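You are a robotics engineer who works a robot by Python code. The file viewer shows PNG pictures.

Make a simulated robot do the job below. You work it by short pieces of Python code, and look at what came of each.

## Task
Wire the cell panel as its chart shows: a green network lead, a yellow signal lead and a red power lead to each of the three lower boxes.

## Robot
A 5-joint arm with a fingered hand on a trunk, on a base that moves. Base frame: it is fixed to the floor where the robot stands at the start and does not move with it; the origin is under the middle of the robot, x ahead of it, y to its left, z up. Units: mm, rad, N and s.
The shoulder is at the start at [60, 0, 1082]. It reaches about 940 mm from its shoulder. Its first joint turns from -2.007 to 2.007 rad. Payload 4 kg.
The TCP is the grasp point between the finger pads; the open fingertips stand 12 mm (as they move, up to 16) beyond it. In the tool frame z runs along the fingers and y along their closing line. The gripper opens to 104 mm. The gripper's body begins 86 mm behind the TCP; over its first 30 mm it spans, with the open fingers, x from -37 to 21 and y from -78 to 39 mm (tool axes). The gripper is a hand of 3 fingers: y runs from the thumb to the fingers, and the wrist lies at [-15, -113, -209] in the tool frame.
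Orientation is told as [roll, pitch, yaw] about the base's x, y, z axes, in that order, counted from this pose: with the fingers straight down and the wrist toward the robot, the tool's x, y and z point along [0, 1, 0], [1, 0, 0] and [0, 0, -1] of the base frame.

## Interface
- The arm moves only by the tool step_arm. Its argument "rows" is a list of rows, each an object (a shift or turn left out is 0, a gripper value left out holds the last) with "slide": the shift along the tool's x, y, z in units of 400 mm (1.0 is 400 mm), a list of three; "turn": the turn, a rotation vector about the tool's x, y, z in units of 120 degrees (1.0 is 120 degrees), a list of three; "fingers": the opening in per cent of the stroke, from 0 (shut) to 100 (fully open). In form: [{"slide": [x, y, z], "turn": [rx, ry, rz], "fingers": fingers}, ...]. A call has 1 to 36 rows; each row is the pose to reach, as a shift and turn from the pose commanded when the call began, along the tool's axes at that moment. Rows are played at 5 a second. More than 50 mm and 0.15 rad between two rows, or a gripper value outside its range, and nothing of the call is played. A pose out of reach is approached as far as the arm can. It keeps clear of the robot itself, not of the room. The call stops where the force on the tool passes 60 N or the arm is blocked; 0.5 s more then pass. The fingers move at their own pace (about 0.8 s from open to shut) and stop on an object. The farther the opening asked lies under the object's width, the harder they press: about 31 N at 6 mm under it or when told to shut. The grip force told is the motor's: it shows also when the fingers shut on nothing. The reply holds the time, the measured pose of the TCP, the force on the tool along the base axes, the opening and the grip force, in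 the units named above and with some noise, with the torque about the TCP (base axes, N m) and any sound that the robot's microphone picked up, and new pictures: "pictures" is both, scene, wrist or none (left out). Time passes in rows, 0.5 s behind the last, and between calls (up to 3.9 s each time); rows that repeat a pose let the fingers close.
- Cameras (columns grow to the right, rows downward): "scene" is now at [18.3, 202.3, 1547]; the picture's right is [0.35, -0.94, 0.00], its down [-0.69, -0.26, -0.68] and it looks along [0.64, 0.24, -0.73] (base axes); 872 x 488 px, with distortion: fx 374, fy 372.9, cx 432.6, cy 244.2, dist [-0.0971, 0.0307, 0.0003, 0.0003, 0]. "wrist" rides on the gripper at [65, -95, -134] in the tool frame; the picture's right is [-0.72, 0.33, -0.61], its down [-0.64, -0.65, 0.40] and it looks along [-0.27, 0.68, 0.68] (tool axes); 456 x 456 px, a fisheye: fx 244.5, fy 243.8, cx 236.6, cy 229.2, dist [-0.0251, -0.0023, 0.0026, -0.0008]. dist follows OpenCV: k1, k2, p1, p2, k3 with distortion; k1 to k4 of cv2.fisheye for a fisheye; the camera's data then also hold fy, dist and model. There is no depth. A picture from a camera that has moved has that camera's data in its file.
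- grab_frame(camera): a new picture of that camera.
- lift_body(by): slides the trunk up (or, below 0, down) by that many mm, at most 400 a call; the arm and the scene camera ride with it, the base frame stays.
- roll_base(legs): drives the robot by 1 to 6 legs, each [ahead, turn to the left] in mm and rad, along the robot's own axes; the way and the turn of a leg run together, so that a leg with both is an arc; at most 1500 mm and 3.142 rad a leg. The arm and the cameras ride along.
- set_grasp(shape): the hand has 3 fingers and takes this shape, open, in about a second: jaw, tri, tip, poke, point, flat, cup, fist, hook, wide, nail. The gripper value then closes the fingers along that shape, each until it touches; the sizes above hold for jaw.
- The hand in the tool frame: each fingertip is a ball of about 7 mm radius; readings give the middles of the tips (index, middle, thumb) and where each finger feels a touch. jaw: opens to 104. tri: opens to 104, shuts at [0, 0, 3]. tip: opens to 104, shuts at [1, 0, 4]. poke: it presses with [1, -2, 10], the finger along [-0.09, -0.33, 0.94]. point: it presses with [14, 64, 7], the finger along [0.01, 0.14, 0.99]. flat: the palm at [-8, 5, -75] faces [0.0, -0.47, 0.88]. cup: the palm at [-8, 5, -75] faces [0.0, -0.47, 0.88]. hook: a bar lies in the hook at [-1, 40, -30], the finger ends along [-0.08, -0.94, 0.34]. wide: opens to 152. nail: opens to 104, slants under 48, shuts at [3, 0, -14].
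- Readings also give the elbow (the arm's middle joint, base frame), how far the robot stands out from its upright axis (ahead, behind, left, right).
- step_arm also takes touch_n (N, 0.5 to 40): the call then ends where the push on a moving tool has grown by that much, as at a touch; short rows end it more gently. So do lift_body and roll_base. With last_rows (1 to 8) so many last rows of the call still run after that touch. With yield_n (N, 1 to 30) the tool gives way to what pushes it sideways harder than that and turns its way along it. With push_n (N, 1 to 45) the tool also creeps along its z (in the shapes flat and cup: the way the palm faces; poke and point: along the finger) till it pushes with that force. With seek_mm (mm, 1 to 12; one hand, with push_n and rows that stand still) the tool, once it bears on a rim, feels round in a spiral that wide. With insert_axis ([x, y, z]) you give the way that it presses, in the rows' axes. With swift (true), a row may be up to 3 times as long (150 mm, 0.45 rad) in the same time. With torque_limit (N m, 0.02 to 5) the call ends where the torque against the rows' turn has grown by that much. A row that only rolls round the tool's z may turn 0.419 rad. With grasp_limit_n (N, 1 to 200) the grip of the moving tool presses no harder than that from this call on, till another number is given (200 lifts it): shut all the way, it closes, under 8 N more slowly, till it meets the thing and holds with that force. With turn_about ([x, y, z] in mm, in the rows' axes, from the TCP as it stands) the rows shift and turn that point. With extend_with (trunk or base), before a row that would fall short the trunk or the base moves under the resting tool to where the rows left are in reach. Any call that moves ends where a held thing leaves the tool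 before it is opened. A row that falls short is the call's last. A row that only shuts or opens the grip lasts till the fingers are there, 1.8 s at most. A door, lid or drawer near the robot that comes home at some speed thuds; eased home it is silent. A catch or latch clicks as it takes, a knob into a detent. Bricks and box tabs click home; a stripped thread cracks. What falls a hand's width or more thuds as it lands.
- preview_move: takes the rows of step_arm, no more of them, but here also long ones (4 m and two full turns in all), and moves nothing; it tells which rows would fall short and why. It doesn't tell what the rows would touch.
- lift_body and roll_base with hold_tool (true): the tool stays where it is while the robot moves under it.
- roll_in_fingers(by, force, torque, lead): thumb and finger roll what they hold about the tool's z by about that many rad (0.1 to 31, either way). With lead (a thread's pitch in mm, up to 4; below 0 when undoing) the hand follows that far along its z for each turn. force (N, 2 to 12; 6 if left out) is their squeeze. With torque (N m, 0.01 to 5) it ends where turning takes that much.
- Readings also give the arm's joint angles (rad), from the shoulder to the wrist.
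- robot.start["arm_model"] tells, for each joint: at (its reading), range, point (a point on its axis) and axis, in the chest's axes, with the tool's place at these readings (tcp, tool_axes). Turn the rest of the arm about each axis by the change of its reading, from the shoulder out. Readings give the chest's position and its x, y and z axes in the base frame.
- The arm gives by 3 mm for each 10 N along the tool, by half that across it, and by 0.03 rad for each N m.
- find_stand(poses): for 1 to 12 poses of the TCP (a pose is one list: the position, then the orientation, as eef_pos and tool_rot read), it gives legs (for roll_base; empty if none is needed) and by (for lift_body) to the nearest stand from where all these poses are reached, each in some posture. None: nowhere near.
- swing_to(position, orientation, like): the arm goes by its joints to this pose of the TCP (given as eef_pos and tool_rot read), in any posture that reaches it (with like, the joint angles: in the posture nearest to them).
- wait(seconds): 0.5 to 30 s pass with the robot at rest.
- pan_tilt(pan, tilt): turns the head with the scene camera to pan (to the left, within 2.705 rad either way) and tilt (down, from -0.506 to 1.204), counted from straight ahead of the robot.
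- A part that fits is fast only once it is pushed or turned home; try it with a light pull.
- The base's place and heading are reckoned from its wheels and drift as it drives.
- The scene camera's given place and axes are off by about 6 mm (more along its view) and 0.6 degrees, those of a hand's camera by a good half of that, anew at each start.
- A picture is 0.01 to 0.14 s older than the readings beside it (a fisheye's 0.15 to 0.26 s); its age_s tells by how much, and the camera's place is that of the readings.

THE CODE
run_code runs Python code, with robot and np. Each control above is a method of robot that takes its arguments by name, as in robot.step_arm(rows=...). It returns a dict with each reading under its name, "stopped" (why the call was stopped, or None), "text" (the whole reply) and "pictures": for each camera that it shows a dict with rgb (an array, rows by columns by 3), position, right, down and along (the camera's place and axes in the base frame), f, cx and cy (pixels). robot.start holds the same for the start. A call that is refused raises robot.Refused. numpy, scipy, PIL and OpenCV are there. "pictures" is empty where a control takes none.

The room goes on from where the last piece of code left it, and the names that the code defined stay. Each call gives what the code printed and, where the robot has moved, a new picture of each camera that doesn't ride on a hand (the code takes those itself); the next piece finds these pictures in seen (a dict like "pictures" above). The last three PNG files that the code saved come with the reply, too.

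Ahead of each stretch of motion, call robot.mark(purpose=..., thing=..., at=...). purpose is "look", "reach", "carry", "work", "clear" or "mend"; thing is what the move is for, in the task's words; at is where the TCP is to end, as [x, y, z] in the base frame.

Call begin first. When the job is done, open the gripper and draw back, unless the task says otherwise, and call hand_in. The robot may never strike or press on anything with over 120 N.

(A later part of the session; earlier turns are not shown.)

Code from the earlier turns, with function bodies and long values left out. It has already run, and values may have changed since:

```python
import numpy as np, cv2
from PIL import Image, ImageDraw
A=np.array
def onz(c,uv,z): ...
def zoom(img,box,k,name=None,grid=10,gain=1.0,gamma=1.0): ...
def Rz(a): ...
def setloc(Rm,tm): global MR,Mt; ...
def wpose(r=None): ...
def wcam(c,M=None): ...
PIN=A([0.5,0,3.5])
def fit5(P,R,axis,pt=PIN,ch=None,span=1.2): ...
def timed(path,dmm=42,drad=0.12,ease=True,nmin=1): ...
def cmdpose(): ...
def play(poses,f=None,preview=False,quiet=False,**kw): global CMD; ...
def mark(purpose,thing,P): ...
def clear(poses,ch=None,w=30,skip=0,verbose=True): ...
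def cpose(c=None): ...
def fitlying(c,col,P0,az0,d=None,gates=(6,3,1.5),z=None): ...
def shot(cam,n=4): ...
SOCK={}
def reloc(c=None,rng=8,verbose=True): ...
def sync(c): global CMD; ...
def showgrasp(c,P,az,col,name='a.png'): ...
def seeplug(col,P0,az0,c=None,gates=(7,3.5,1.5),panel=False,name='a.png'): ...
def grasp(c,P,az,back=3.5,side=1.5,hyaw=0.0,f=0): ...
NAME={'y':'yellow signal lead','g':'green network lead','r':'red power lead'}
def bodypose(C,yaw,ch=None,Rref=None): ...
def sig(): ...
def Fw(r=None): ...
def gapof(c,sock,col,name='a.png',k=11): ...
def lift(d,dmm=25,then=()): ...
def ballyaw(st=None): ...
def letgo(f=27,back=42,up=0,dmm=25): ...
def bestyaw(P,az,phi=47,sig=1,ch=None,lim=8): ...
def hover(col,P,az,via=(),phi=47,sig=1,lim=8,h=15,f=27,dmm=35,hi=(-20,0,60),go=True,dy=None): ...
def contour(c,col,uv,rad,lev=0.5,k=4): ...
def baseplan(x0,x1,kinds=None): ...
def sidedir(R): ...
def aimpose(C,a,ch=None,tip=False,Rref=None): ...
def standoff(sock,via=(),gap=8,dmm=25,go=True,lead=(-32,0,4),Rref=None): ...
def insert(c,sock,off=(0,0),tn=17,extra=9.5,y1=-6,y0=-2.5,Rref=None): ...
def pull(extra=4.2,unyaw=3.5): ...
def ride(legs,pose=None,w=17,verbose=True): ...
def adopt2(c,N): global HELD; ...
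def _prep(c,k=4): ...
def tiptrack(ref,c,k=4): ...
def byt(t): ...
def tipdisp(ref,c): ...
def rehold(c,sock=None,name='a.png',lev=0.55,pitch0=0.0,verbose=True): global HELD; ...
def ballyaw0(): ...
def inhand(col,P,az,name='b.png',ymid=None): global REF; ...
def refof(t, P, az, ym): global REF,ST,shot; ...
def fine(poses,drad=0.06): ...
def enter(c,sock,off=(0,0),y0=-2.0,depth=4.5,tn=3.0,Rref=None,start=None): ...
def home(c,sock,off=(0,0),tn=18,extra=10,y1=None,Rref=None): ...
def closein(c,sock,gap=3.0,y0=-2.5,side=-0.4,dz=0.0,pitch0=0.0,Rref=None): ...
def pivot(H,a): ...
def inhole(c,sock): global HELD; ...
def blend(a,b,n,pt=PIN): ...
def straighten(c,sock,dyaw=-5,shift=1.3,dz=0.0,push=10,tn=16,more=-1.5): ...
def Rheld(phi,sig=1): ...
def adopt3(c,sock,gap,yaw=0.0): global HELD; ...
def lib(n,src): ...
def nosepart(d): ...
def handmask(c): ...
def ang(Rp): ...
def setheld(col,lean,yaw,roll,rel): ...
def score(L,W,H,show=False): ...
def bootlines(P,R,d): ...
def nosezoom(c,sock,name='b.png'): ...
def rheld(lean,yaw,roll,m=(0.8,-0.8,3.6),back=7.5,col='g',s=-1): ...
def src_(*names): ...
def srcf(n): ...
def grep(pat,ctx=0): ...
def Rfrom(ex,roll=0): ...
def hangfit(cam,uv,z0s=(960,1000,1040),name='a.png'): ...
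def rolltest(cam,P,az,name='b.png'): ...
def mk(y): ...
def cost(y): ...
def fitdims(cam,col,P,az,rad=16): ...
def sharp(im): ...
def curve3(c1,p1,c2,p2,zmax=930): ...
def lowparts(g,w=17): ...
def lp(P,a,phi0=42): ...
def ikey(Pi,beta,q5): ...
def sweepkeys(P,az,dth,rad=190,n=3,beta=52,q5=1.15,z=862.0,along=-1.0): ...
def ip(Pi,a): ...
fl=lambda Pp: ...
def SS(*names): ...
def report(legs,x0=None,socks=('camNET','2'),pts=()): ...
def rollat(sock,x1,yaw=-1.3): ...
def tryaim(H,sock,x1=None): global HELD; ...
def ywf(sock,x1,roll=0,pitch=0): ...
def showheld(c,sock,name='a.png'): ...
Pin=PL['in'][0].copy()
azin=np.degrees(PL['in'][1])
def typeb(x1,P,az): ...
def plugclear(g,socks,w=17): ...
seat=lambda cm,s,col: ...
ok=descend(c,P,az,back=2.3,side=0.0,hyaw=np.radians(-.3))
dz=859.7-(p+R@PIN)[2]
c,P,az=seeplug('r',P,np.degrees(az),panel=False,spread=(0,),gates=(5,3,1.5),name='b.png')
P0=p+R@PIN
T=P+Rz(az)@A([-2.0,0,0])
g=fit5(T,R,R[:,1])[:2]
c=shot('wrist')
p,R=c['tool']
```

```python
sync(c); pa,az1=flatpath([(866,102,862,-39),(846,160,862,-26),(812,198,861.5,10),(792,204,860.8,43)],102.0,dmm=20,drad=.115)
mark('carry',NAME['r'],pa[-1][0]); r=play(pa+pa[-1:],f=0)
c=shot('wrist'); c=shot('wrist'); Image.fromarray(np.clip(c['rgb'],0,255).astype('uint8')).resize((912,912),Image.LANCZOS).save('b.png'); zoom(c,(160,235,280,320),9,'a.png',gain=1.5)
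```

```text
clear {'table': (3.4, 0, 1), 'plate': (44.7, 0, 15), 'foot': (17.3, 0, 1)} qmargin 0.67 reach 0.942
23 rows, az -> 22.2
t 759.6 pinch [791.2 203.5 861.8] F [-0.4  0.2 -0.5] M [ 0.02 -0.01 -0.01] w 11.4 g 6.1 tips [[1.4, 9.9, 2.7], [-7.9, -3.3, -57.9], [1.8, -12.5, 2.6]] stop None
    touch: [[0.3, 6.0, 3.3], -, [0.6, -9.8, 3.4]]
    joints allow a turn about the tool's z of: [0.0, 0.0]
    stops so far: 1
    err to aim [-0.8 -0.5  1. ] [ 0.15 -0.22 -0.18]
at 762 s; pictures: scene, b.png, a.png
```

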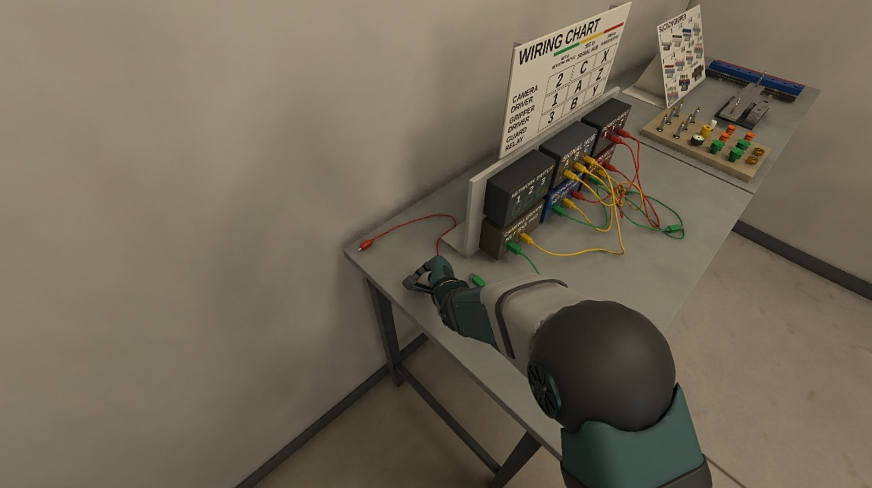

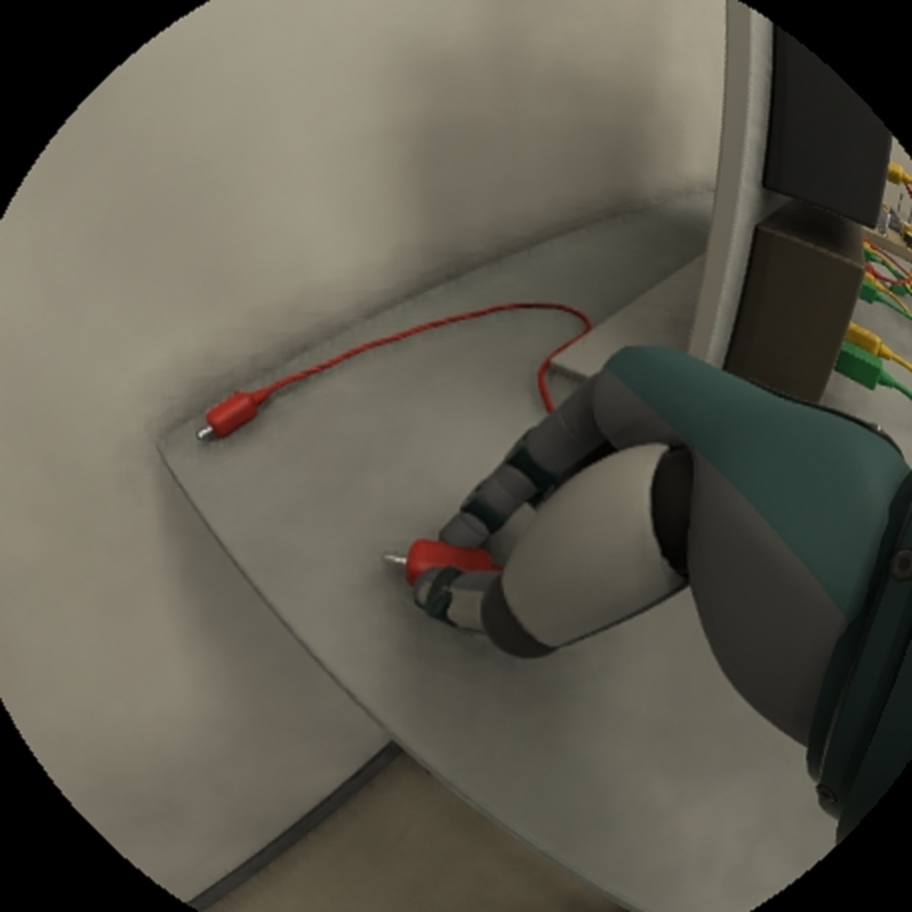

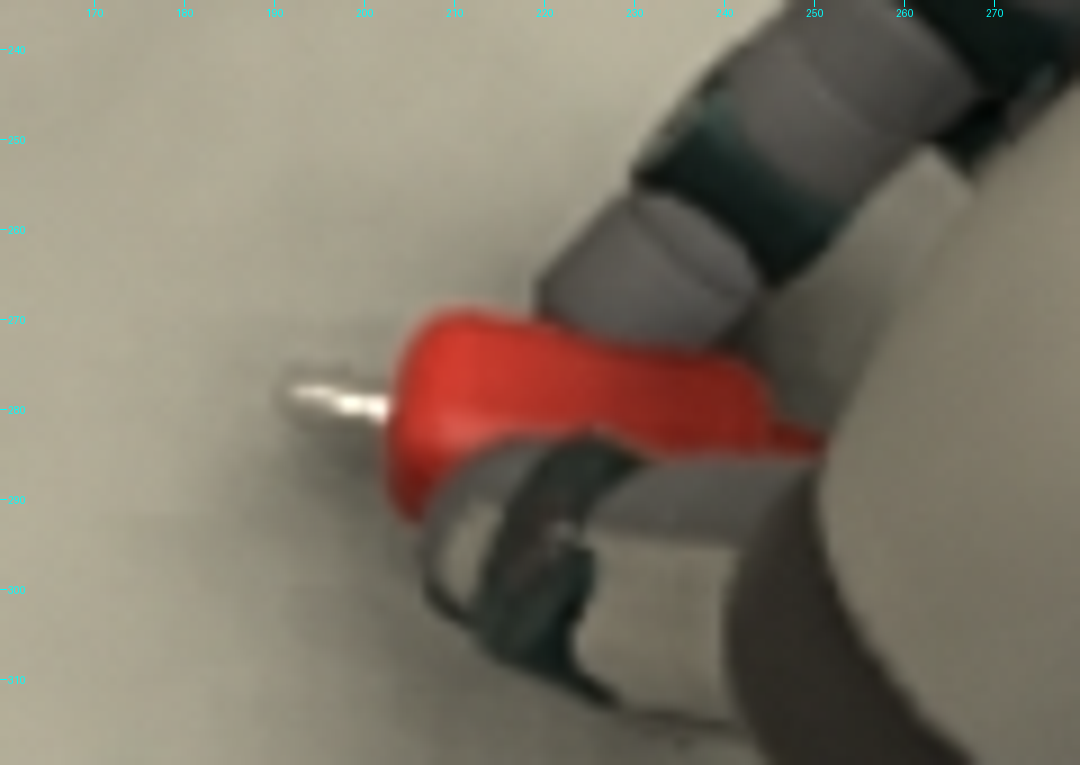

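```python
cw=wcam(c); cs=shot('scene',n=8); w=wcam(cs)
print('R2b',onz(cw,A([116,207]),857.4).round(),onz(w,A([367,244]),857.4).round())
for px in ((131,197),(160,184),(200,168),(240,156),(262,152),(285,155),(295,163),(285,172),(273,182),(270,192),(274,204)): print(px,onz(cw,A(px,float),851.7).round(),end='; ')
print('\ncorner',onz(cw,A([79.,222]),850).round(),'edge',onz(cw,A([195.,370]),850).round(),'back',onz(cw,A([300.,110]),850).round(),'foot',onz(cw,A([275.,181]),854).round())
zoom(cs,(335,190,535,320),7,'a.png',gain=1.5)
f=fitlying(cw,'r',onz(cw,A([116,207]),857.4),np.radians(95),gates=(3,2,1.2)); print(f[0].round(1),np.degrees(f[1]),f[3]); R2B=f
```

```text
R2b [952. 211. 857.] [951. 207. 857.]
(131, 197) [963. 186. 852.]; (160, 184) [954. 147. 852.]; (200, 168) [941.  91. 852.]; (240, 156) [921.  34. 852.]; (262, 152) [904.   5. 852.]; (285, 155) [873.  -8. 852.]; (295, 163) [850.   4. 852.]; (285, 172) [847.  35. 852.]; (273, 182) [846.  64. 852.]; (270, 192) [837.  83. 852.]; (274, 204) [821.  99. 852.]; 
corner [983. 255. 850.] edge [764. 263. 850.] back [ 982. -263.  850.] foot [843.  64. 854.]
[953.5 211.1 857.4] 90.30444472764597 0.19498288954638707
at 768 s; pictures: a.png
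```

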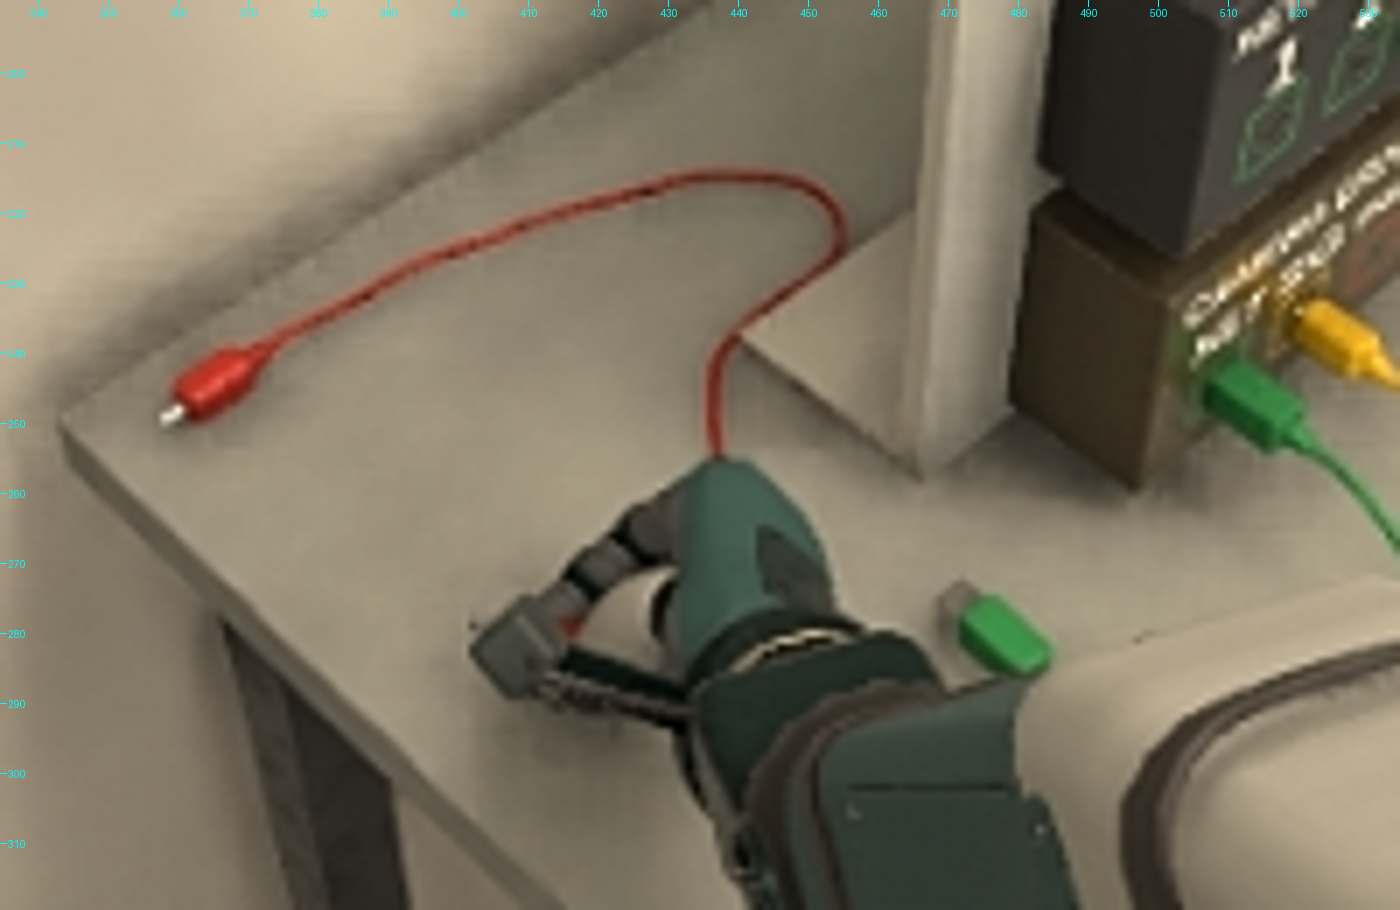

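```python
c['fix']=wcam(c); c['tool']=cpose(c); g0=cmdpose(); dn_=[(g0[0]+[0,0,-z],g0[1]) for z in (1.0,2.0,3.0,4.0)]
r=play(dn_,f=0,grasp_limit_n=3.5,touch_n=1.8); g=cmdpose(); r=play([g,g],f=0,grasp_limit_n=200)
c=shot('wrist'); c['fix']=wcam(c); c['tool']=cpose(c); p,R=c['tool']; print((p+R@PIN).round(1))
HELD=fakeheld('r',43,1,back=0); cs=shot('scene',n=8); refit2(c,wcam(cs),sy=6,sp=5,starts=(0,),ws=5)
```

```text
t 773.0 pinch [791.3 203.1 858.6] F [-0.1 -0.6  1.3] M [ 0.01 -0.02  0.06] w 10.1 g 3.3 tips [[1.6, 10.6, 4.2], [-7.9, -3.2, -54.9], [1.0, -14.7, 2.6]] stop stopped in row 4: the force on the tool changed by as much as was asked; the commanded pose now lies on the row's line, as far along as the tool got
    touch: [[-0.5, 7.1, 4.0], -, [1.3, -10.1, 3.1]]
    joints allow a turn about the tool's z of: [0.0, 0.0]
    stops so far: 1
    stopped in row 4: the force on the tool changed by as much as was asked; the commanded pose now lies on the row's line, as far along as the tool got
    err to aim [-0.7 -0.9  1.8] [ 0.18 -0.14 -0.06]
t 773.9 pinch [791.5 203.3 858.3] F [-0.3 -0.1  0.9] M [ 0.02 -0.01  0.02] w 8.4 g 30.8 tips [[0.4, 9.9, 3.3], [-7.7, -2.8, -56.7], [1.0, -12.7, 2.2]] stop None
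    mean force: [0.34, 0.11, 1.17]
    touch: [[0.4, 6.9, 4.0], -, [0.5, -9.8, 2.7]]
    joints allow a turn about the tool's z of: [0.0, 0.0]
    stops so far: 1
    err to aim [ 0.2  0.2 -0.3] [-0.14  0.19  0.  ]
[790.8 204.5 858.7]
n 82/82 10/11 [0.17 0.  ]
lean 43.8 yaw 7.9 roll 2.3 pinch rel [ 0.9 -1.6  2.2]
at 774 s; pictures: scene, a.png
```

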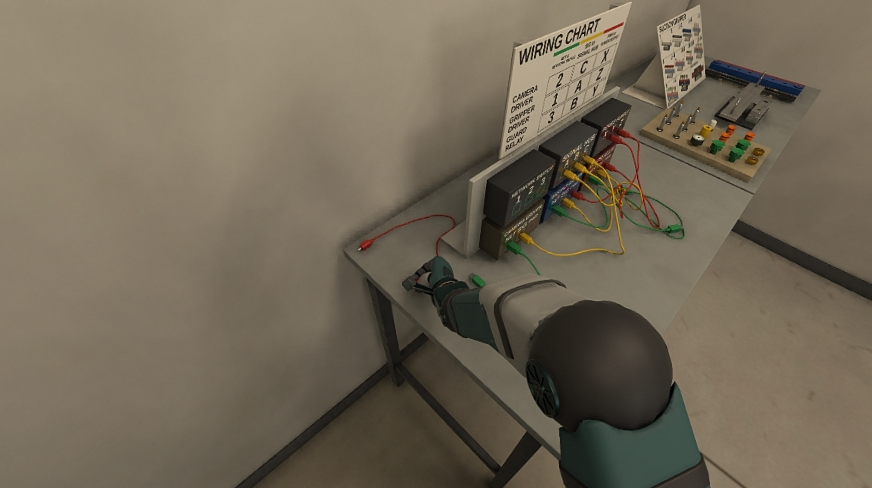

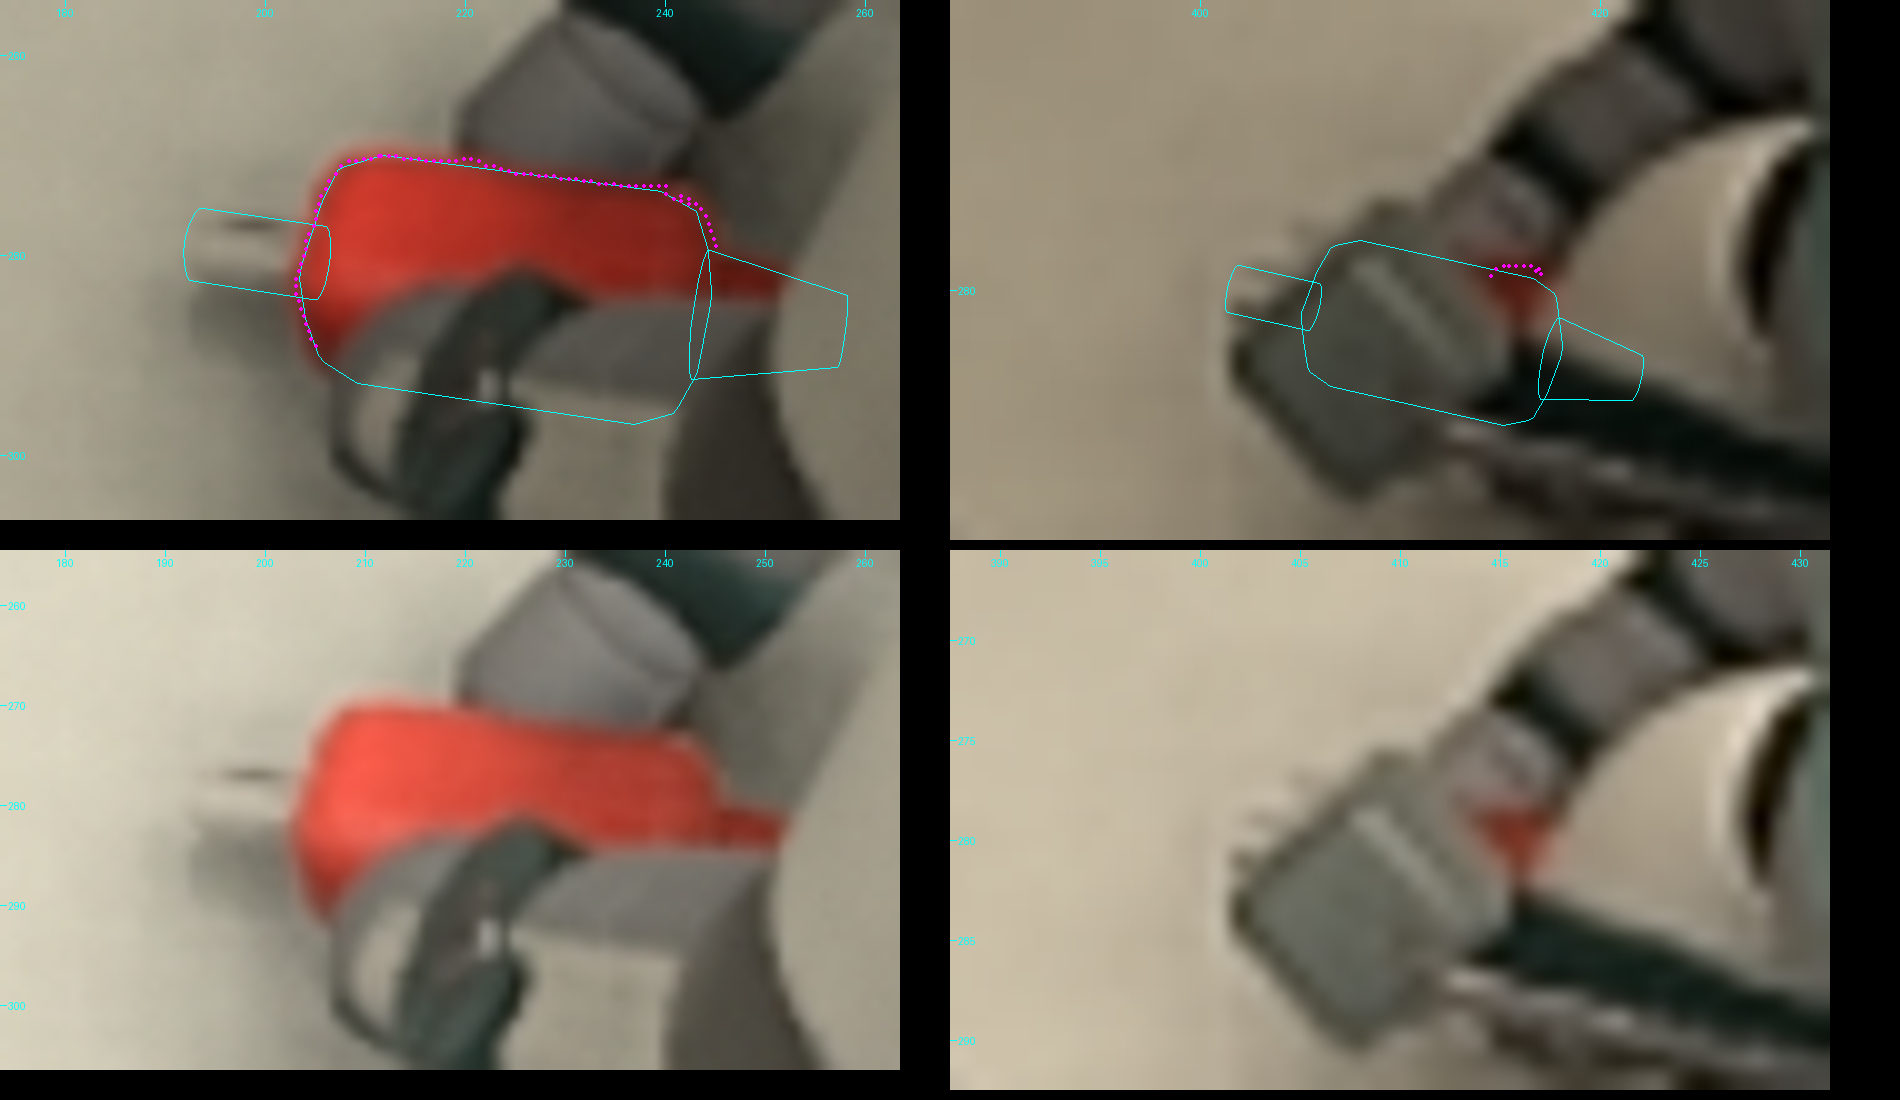

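```python
k0=key5(); print(k0.round(2))
keys=[(800,178,905,k0[3],k0[4]),(797,156,1000,k0[3],k0[4]),(715,145,1080,k0[3]+3,k0[4]),(590,125,1125,k0[3]+6,k0[4])]
pa=timed(path5(keys),dmm=30,drad=.12); print(len(pa)); clear(pa,w=17)
for yw in (-1,2,5):
    g=aimpose(SOCK['camPWR']+[9,0,0],yw,tip=True); b,qm,rm=clear([g[:2]],w=17,verbose=False); print(yw,'roll %.0f'%np.degrees(g[2]),key5(g[:2]).round(2),'reach %.2f'%rm,{k:v[0] for k,v in b.items() if v[0]<50},plugclear(g,['camSIG','gripNET']),plugclear(g,['camSIG'],27))
```

```text
[791.35 203.06 858.64  35.69   1.  ]
16
clear {'table': (9.7, 0, 0), 'plate': (25.7, 5, 13)} qmargin 0.36 reach 0.763
-1 roll 10 [ 677.33 -101.09  895.84   44.94    1.18] reach 0.87 {'table': 35.7, 'boxes': -0.0} {'camSIG': (12.8, 3), 'gripNET': (47.2, 2)} {'camSIG': (9.0, 1)}
2 roll 4 [ 677.42 -102.07  895.86   40.28    1.1 ] reach 0.86 {'table': 37.1, 'boxes': 0.7} {'camSIG': (11.2, 3), 'gripNET': (47.1, 2)} {'camSIG': (8.0, 3)}
5 roll -2 [ 677.57 -103.02  896.12   35.34    1.01] reach 0.84 {'table': 39.1, 'boxes': 1.4} {'camSIG': (9.6, 3), 'gripNET': (47.8, 2)} {'camSIG': (5.8, 3)}
at 774 s; pictures: none, as the robot has not moved
```

```python
mark('carry',NAME['r'],SOCK['camPWR']+[-24,0,2]); r=play(pa,f=0)
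c=reloc(rng=14); Image.fromarray(np.clip(c['rgb'],0,255).astype('uint8')).resize((912,912),Image.LANCZOS).save('b.png'); cs=shot('scene',n=4); zoom(cs,(335,150,635,370),5,'a.png',gain=1.4)
```

```text
t 777.5 pinch [ 589.2  128.1 1126. ] F [ 0.   0.  -0.1] M [ 0.02 -0.01  0.03] w 8.0 g 31.0 tips [[0.4, 9.9, 3.3], [-8.6, -2.6, -57.3], [1.0, -12.7, 2.2]] stop None
    touch: [[0.7, 6.8, 3.2], -, [1.0, -9.2, 3.1]]
    joints allow a turn about the tool's z of: [0.0, 0.0]
    stops so far: 1
    err to aim [-0.8  3.1  1. ] [ 0.   -0.01  0.26]
panel n 0 med px nan shift [-0.  0. -0.] rot [0. 0. 0.] sd [30. 30. 30.]
at 779 s; pictures: scene, b.png, a.png
```

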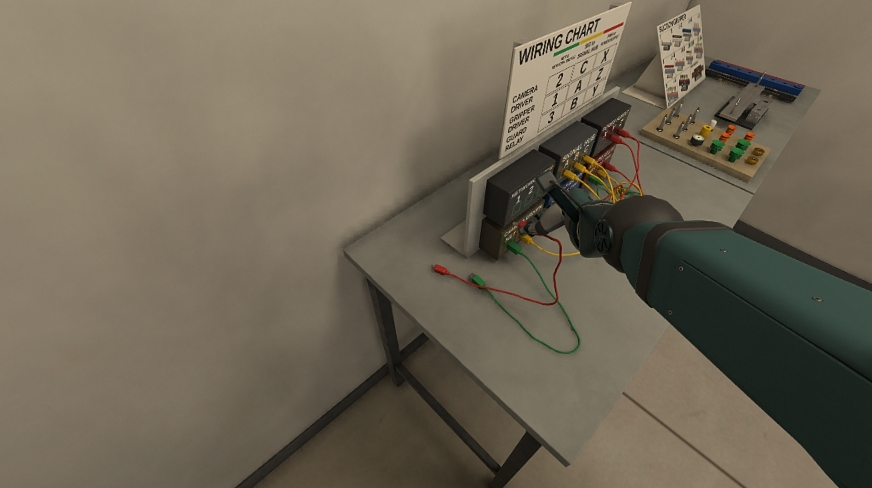

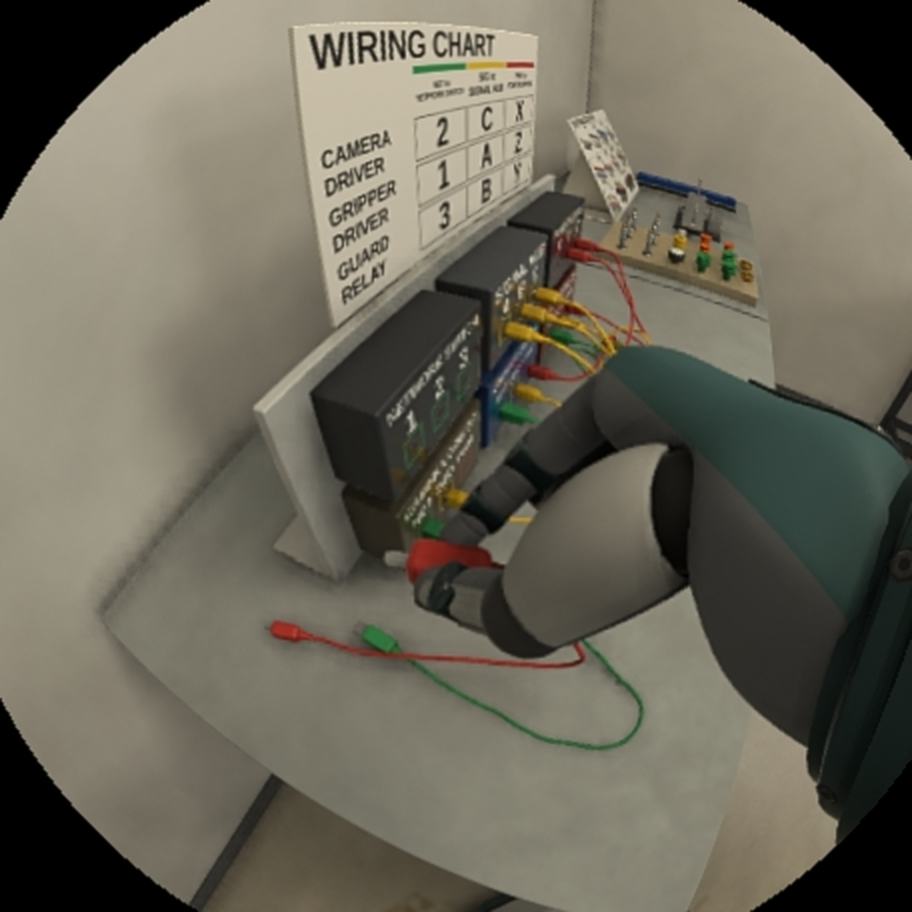

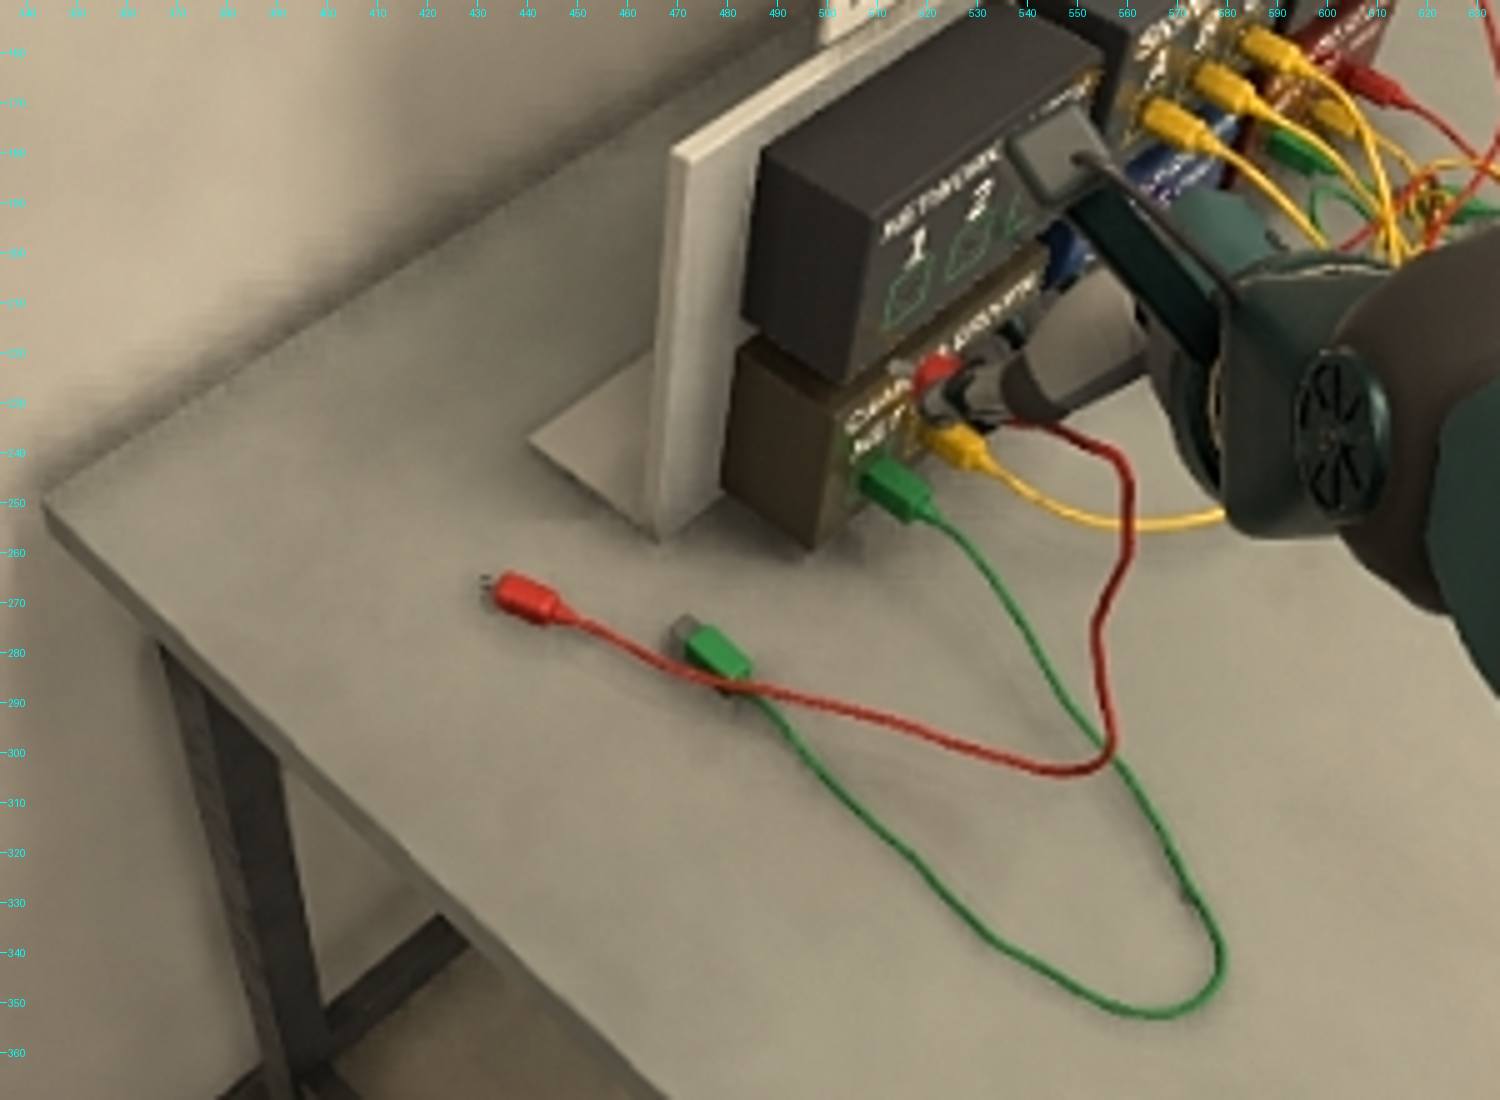

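```python
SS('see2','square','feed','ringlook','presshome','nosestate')
pa=tosock('camPWR',[(598,40,1050,42,1.05),(615,-65,950,43,1.12)],gap=17,yaw=-1,lead=(-34,3,10),go=False,dmm=30); print(min(plugclear(g,['camSIG','camNET'])['camSIG'][0] for g in pa))
r=play(pa+pa[-1:],f=0); c=reloc(rng=14); c=see2('camPWR')
```

```text
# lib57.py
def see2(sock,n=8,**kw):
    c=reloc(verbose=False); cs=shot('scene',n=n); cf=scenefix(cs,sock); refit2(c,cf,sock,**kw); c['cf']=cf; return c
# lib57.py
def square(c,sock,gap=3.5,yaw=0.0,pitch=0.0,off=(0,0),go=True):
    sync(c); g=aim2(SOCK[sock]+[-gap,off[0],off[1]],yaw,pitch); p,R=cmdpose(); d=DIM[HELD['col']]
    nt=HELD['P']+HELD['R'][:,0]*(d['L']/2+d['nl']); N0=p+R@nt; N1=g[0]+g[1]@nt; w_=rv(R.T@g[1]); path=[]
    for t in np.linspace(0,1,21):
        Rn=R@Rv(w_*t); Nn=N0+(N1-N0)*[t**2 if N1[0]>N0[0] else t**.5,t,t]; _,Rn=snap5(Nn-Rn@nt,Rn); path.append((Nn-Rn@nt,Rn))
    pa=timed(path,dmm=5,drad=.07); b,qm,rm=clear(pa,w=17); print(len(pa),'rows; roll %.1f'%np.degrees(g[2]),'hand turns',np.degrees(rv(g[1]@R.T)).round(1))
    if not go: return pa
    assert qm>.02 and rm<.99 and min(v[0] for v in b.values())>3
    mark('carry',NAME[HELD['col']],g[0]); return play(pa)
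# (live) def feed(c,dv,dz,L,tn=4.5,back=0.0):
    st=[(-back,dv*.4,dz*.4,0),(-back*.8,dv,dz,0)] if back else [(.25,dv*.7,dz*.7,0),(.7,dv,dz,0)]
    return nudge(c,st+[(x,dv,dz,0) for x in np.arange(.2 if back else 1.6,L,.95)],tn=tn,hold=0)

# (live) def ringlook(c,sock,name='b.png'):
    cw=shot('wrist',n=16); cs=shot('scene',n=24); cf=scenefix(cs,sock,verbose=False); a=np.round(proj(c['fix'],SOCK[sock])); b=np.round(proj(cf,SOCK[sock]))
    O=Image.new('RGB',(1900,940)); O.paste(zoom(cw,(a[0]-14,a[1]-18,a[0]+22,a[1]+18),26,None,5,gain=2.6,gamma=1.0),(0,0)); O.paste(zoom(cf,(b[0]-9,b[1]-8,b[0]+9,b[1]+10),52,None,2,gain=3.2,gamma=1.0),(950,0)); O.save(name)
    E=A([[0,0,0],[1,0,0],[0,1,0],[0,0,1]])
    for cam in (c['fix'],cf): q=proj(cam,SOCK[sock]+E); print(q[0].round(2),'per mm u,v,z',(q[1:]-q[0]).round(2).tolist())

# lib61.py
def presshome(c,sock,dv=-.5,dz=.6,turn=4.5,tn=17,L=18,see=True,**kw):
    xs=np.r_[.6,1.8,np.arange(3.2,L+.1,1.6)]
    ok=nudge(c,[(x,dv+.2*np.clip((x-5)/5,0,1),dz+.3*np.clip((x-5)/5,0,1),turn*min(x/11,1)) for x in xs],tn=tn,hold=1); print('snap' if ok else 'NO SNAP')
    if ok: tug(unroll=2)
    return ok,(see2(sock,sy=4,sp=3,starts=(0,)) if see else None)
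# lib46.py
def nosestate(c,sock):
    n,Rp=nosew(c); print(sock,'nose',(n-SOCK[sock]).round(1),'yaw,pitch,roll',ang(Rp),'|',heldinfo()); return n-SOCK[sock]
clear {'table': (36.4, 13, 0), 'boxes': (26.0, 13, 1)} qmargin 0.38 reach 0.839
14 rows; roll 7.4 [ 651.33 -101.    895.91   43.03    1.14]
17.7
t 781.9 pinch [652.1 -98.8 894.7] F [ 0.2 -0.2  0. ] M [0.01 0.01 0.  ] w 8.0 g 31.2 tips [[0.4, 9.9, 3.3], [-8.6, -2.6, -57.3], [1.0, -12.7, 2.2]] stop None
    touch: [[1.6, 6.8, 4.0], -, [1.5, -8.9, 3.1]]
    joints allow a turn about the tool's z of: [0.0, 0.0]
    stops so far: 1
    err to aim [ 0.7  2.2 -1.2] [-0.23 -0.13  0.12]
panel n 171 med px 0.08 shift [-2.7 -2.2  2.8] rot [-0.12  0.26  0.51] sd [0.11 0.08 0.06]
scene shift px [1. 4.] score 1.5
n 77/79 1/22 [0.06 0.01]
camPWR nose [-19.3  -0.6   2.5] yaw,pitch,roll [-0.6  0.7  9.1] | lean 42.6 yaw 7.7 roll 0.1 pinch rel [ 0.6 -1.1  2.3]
at 782 s; pictures: scene, a.png
```

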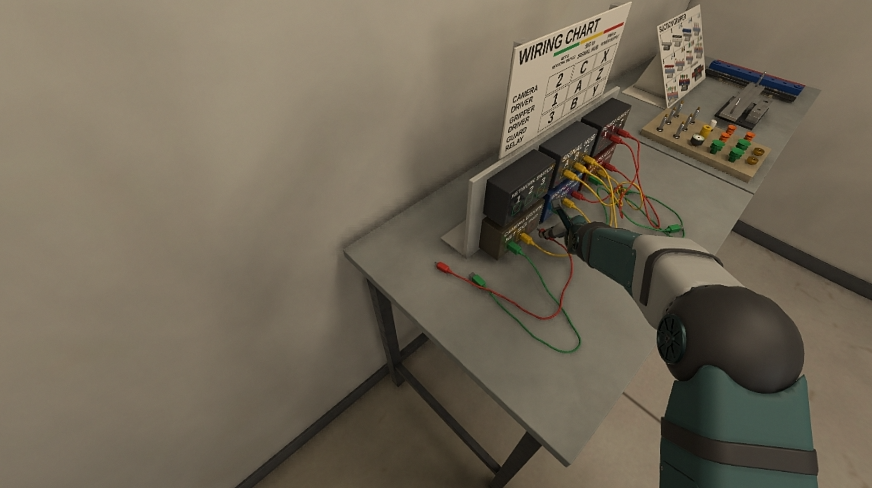

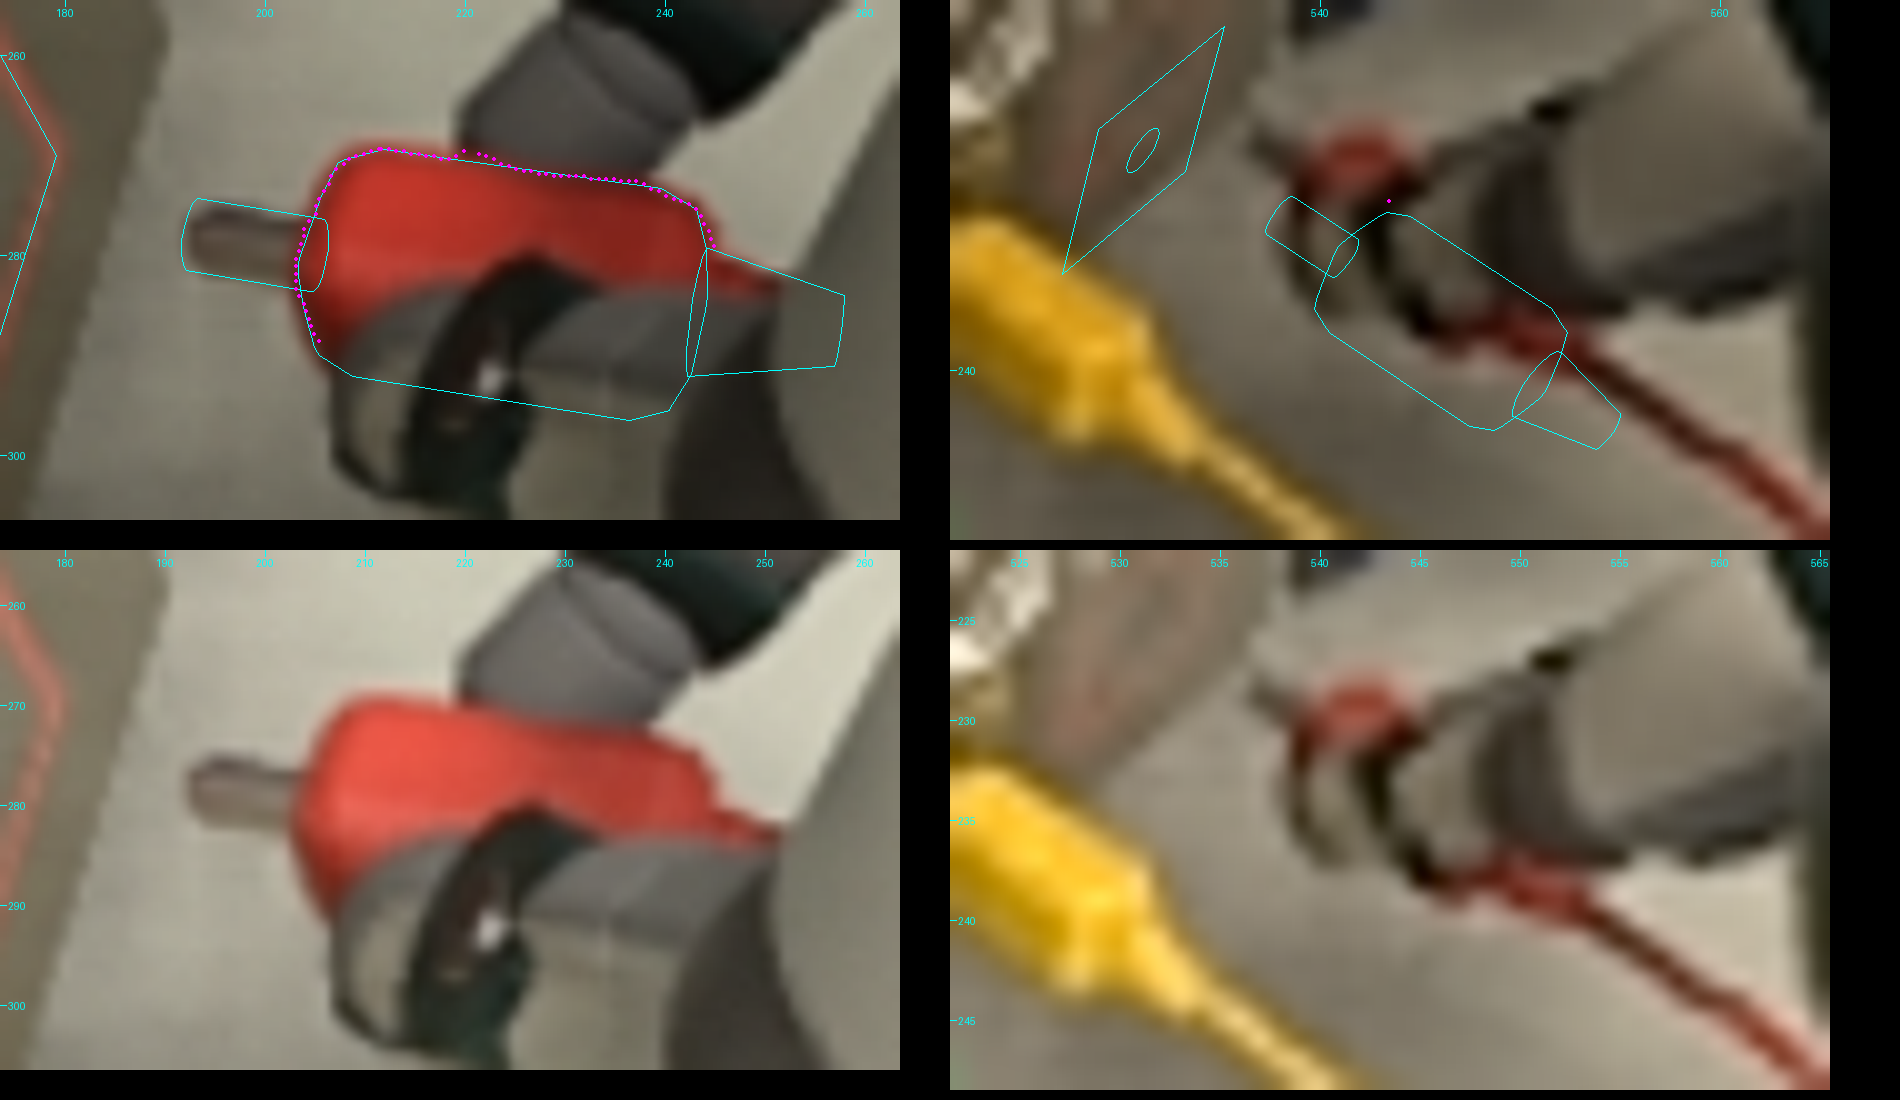

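```python
lib(75,'''
SCOL=lambda s:'g' if s in '123' or 'NET' in s else 'y' if s in 'ABC' or 'SIG' in s else 'r'
def scenefix(cs,sock=None,names=None,verbose=True):
    """shift the scene picture's centre so that the seated round plugs fit"""
    w=wcam(cs); names=names or [s for s in DONE if SCOL(s)!='g' and s!=sock and (sock is None or np.linalg.norm(SOCK[s]-SOCK[sock])<200)]; D=[]
    for s in names:
        col=SCOL(s); d=DIM[col]; P=SOCK[s]+[-d['L']/2,0,0]
        try: C=contour2(w,col,proj(w,P),11,k=8)
        except Exception: continue
        if len(C)>8: D.append((C,P,d))
    def res(x): return np.concatenate([plugres(w,C-x[:2],P,np.eye(3),d)-x[2] for C,P,d in D])
    g=np.arange(-3,3.1,.5); x=A(min(([a,b,0] for a in g for b in g),key=lambda x:np.minimum(np.abs(res(A(x))),.9).sum()))
    s=least_squares(lambda x:np.r_[res(x),x[2]*2],x,loss='cauchy',f_scale=.2); e=np.abs(res(s.x))
    if verbose: print('scene shift px',s.x.round(2),'in %d/%d'%((e<.4).sum(),len(e)),names)
    return dict(w,cx=w['cx']+s.x[0],cy=w['cy']+s.x[1])
''')
c=see2('camPWR',starts=(0,),sp=4)
```

```text
scene shift px [ 0.61 -0.11  0.3 ] in 280/816 ['camSIG', 'gripSIG', 'gripPWR', 'A', 'B']
n 76/80 26/36 [0.24 0.11]
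camPWR nose [-19.3  -0.6   2.6] yaw,pitch,roll [-0.1  2.4 11.7] | lean 41.0 yaw 8.5 roll -2.6 pinch rel [ 0.6 -0.7  3. ]
at 782 s; pictures: a.png
```

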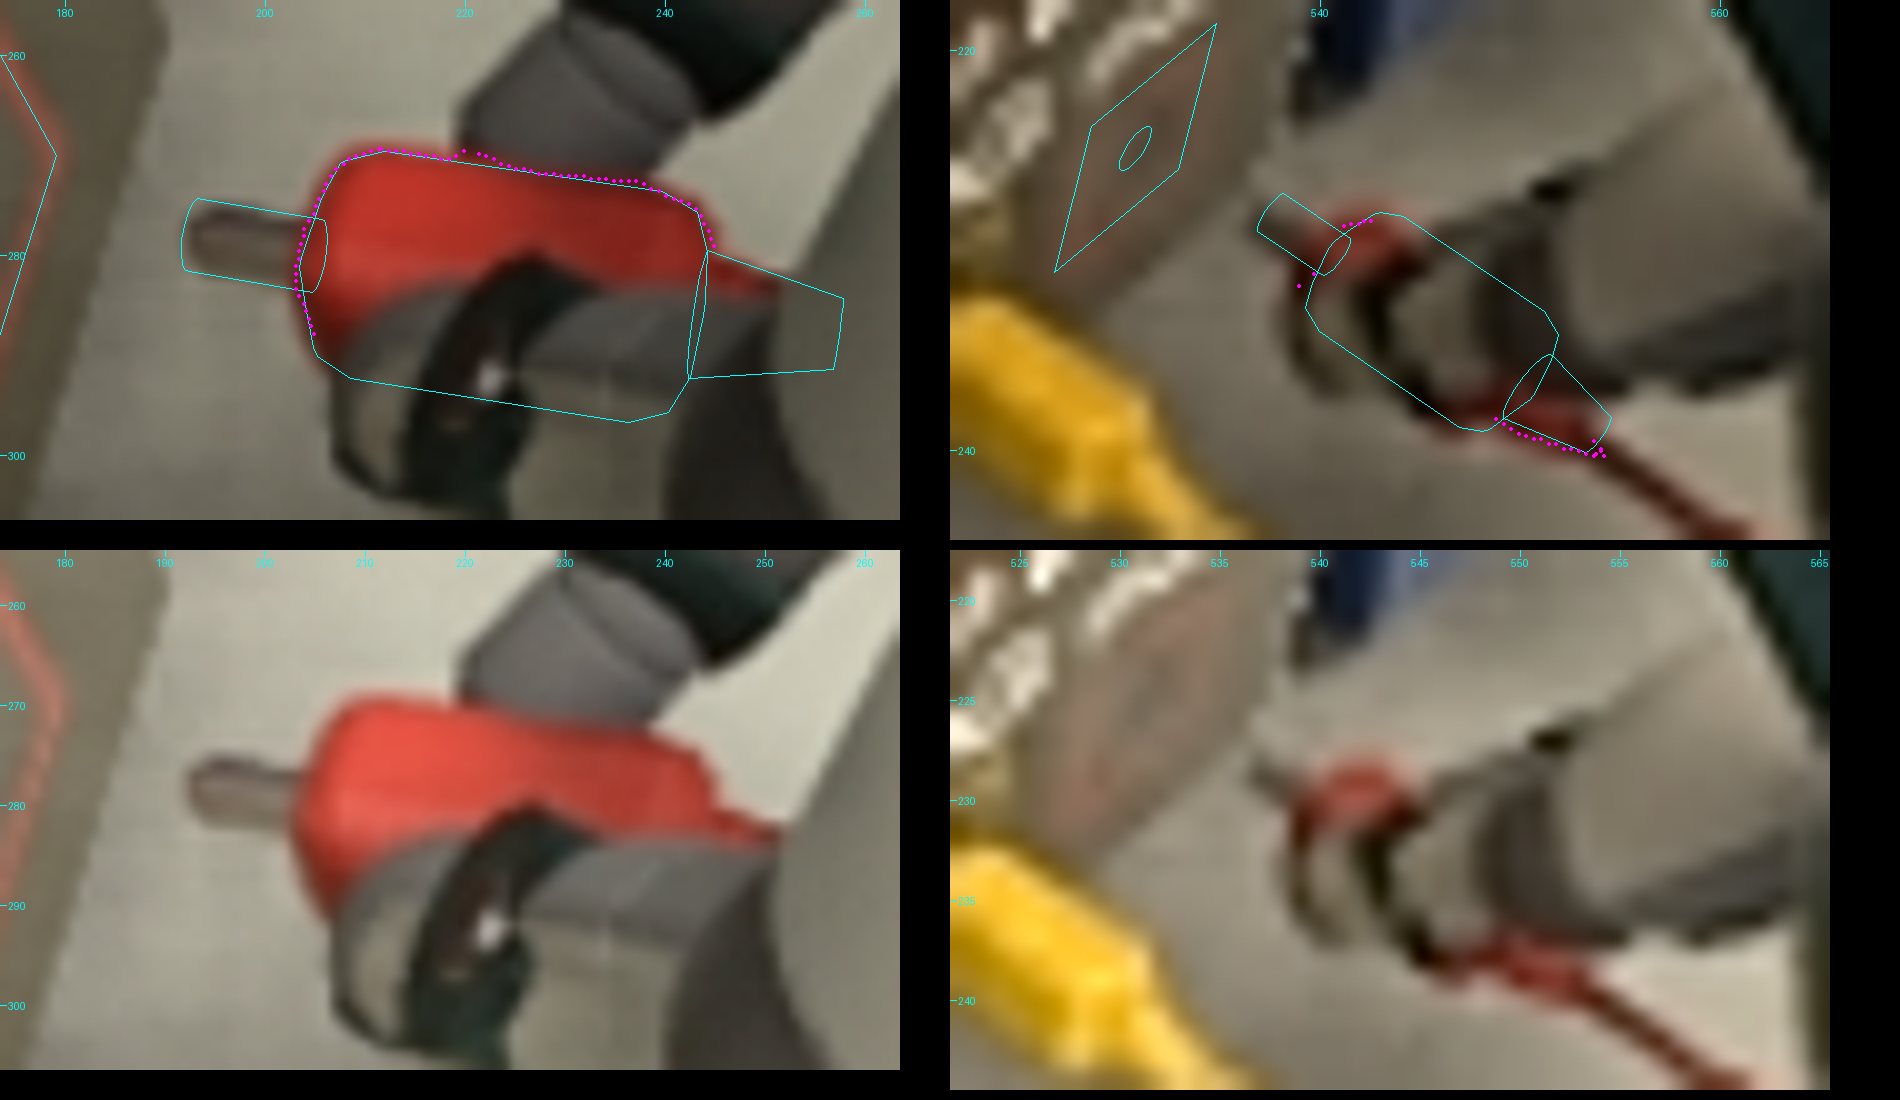

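```python
S=SOCK['camPWR']; r=square(c,'camPWR',gap=2.8,yaw=-.5,pitch=.7,off=(0,-.5)); c=reloc(verbose=False); c=see2('camPWR',starts=(0,),sp=3,sy=3); ringlook(c,'camPWR')
```

```text
clear {'table': (35.2, 5, 0), 'boxes': (12.1, 5, 1)} qmargin 1.15 reach 0.870
6 rows; roll 16.1 hand turns [ 4.4  1.7 -0.3]
t 783.6 pinch [ 664.  -101.4  897.6] F [-0.7  0.7  0.1] M [ 0.02 -0.03  0.02] w 8.0 g 31.1 tips [[0.4, 9.9, 3.3], [-8.6, -2.6, -57.3], [1.0, -12.7, 2.2]] stop None
    touch: [[1.1, 7.0, 2.6], -, [0.1, -9.9, 3.4]]
    joints allow a turn about the tool's z of: [0.0, 0.0]
    stops so far: 1
    err to aim [-1.2 -0.5  1.8] [-0.06 -0.03 -0.21]
scene shift px [-0.83 -0.26  0.41] in 268/838 ['camSIG', 'gripSIG', 'gripPWR', 'A', 'B']
n 77/77 42/53 [ 0.17 -0.15]
camPWR nose [-0.9 -0.9 -0.4] yaw,pitch,roll [-0.5 -0.1 19.2] | lean 41.4 yaw 8.3 roll -5.6 pinch rel [ 0.9 -1.1  2.5]
[191.4  279.05] per mm u,v,z [[-1.29, -0.22], [-0.32, 1.24], [-0.3, -0.5]]
[530.59 225.12] per mm u,v,z [[-0.33, -0.21], [-0.25, 0.2], [0.08, -0.29]]
at 784 s; pictures: scene, a.png, b.png
```

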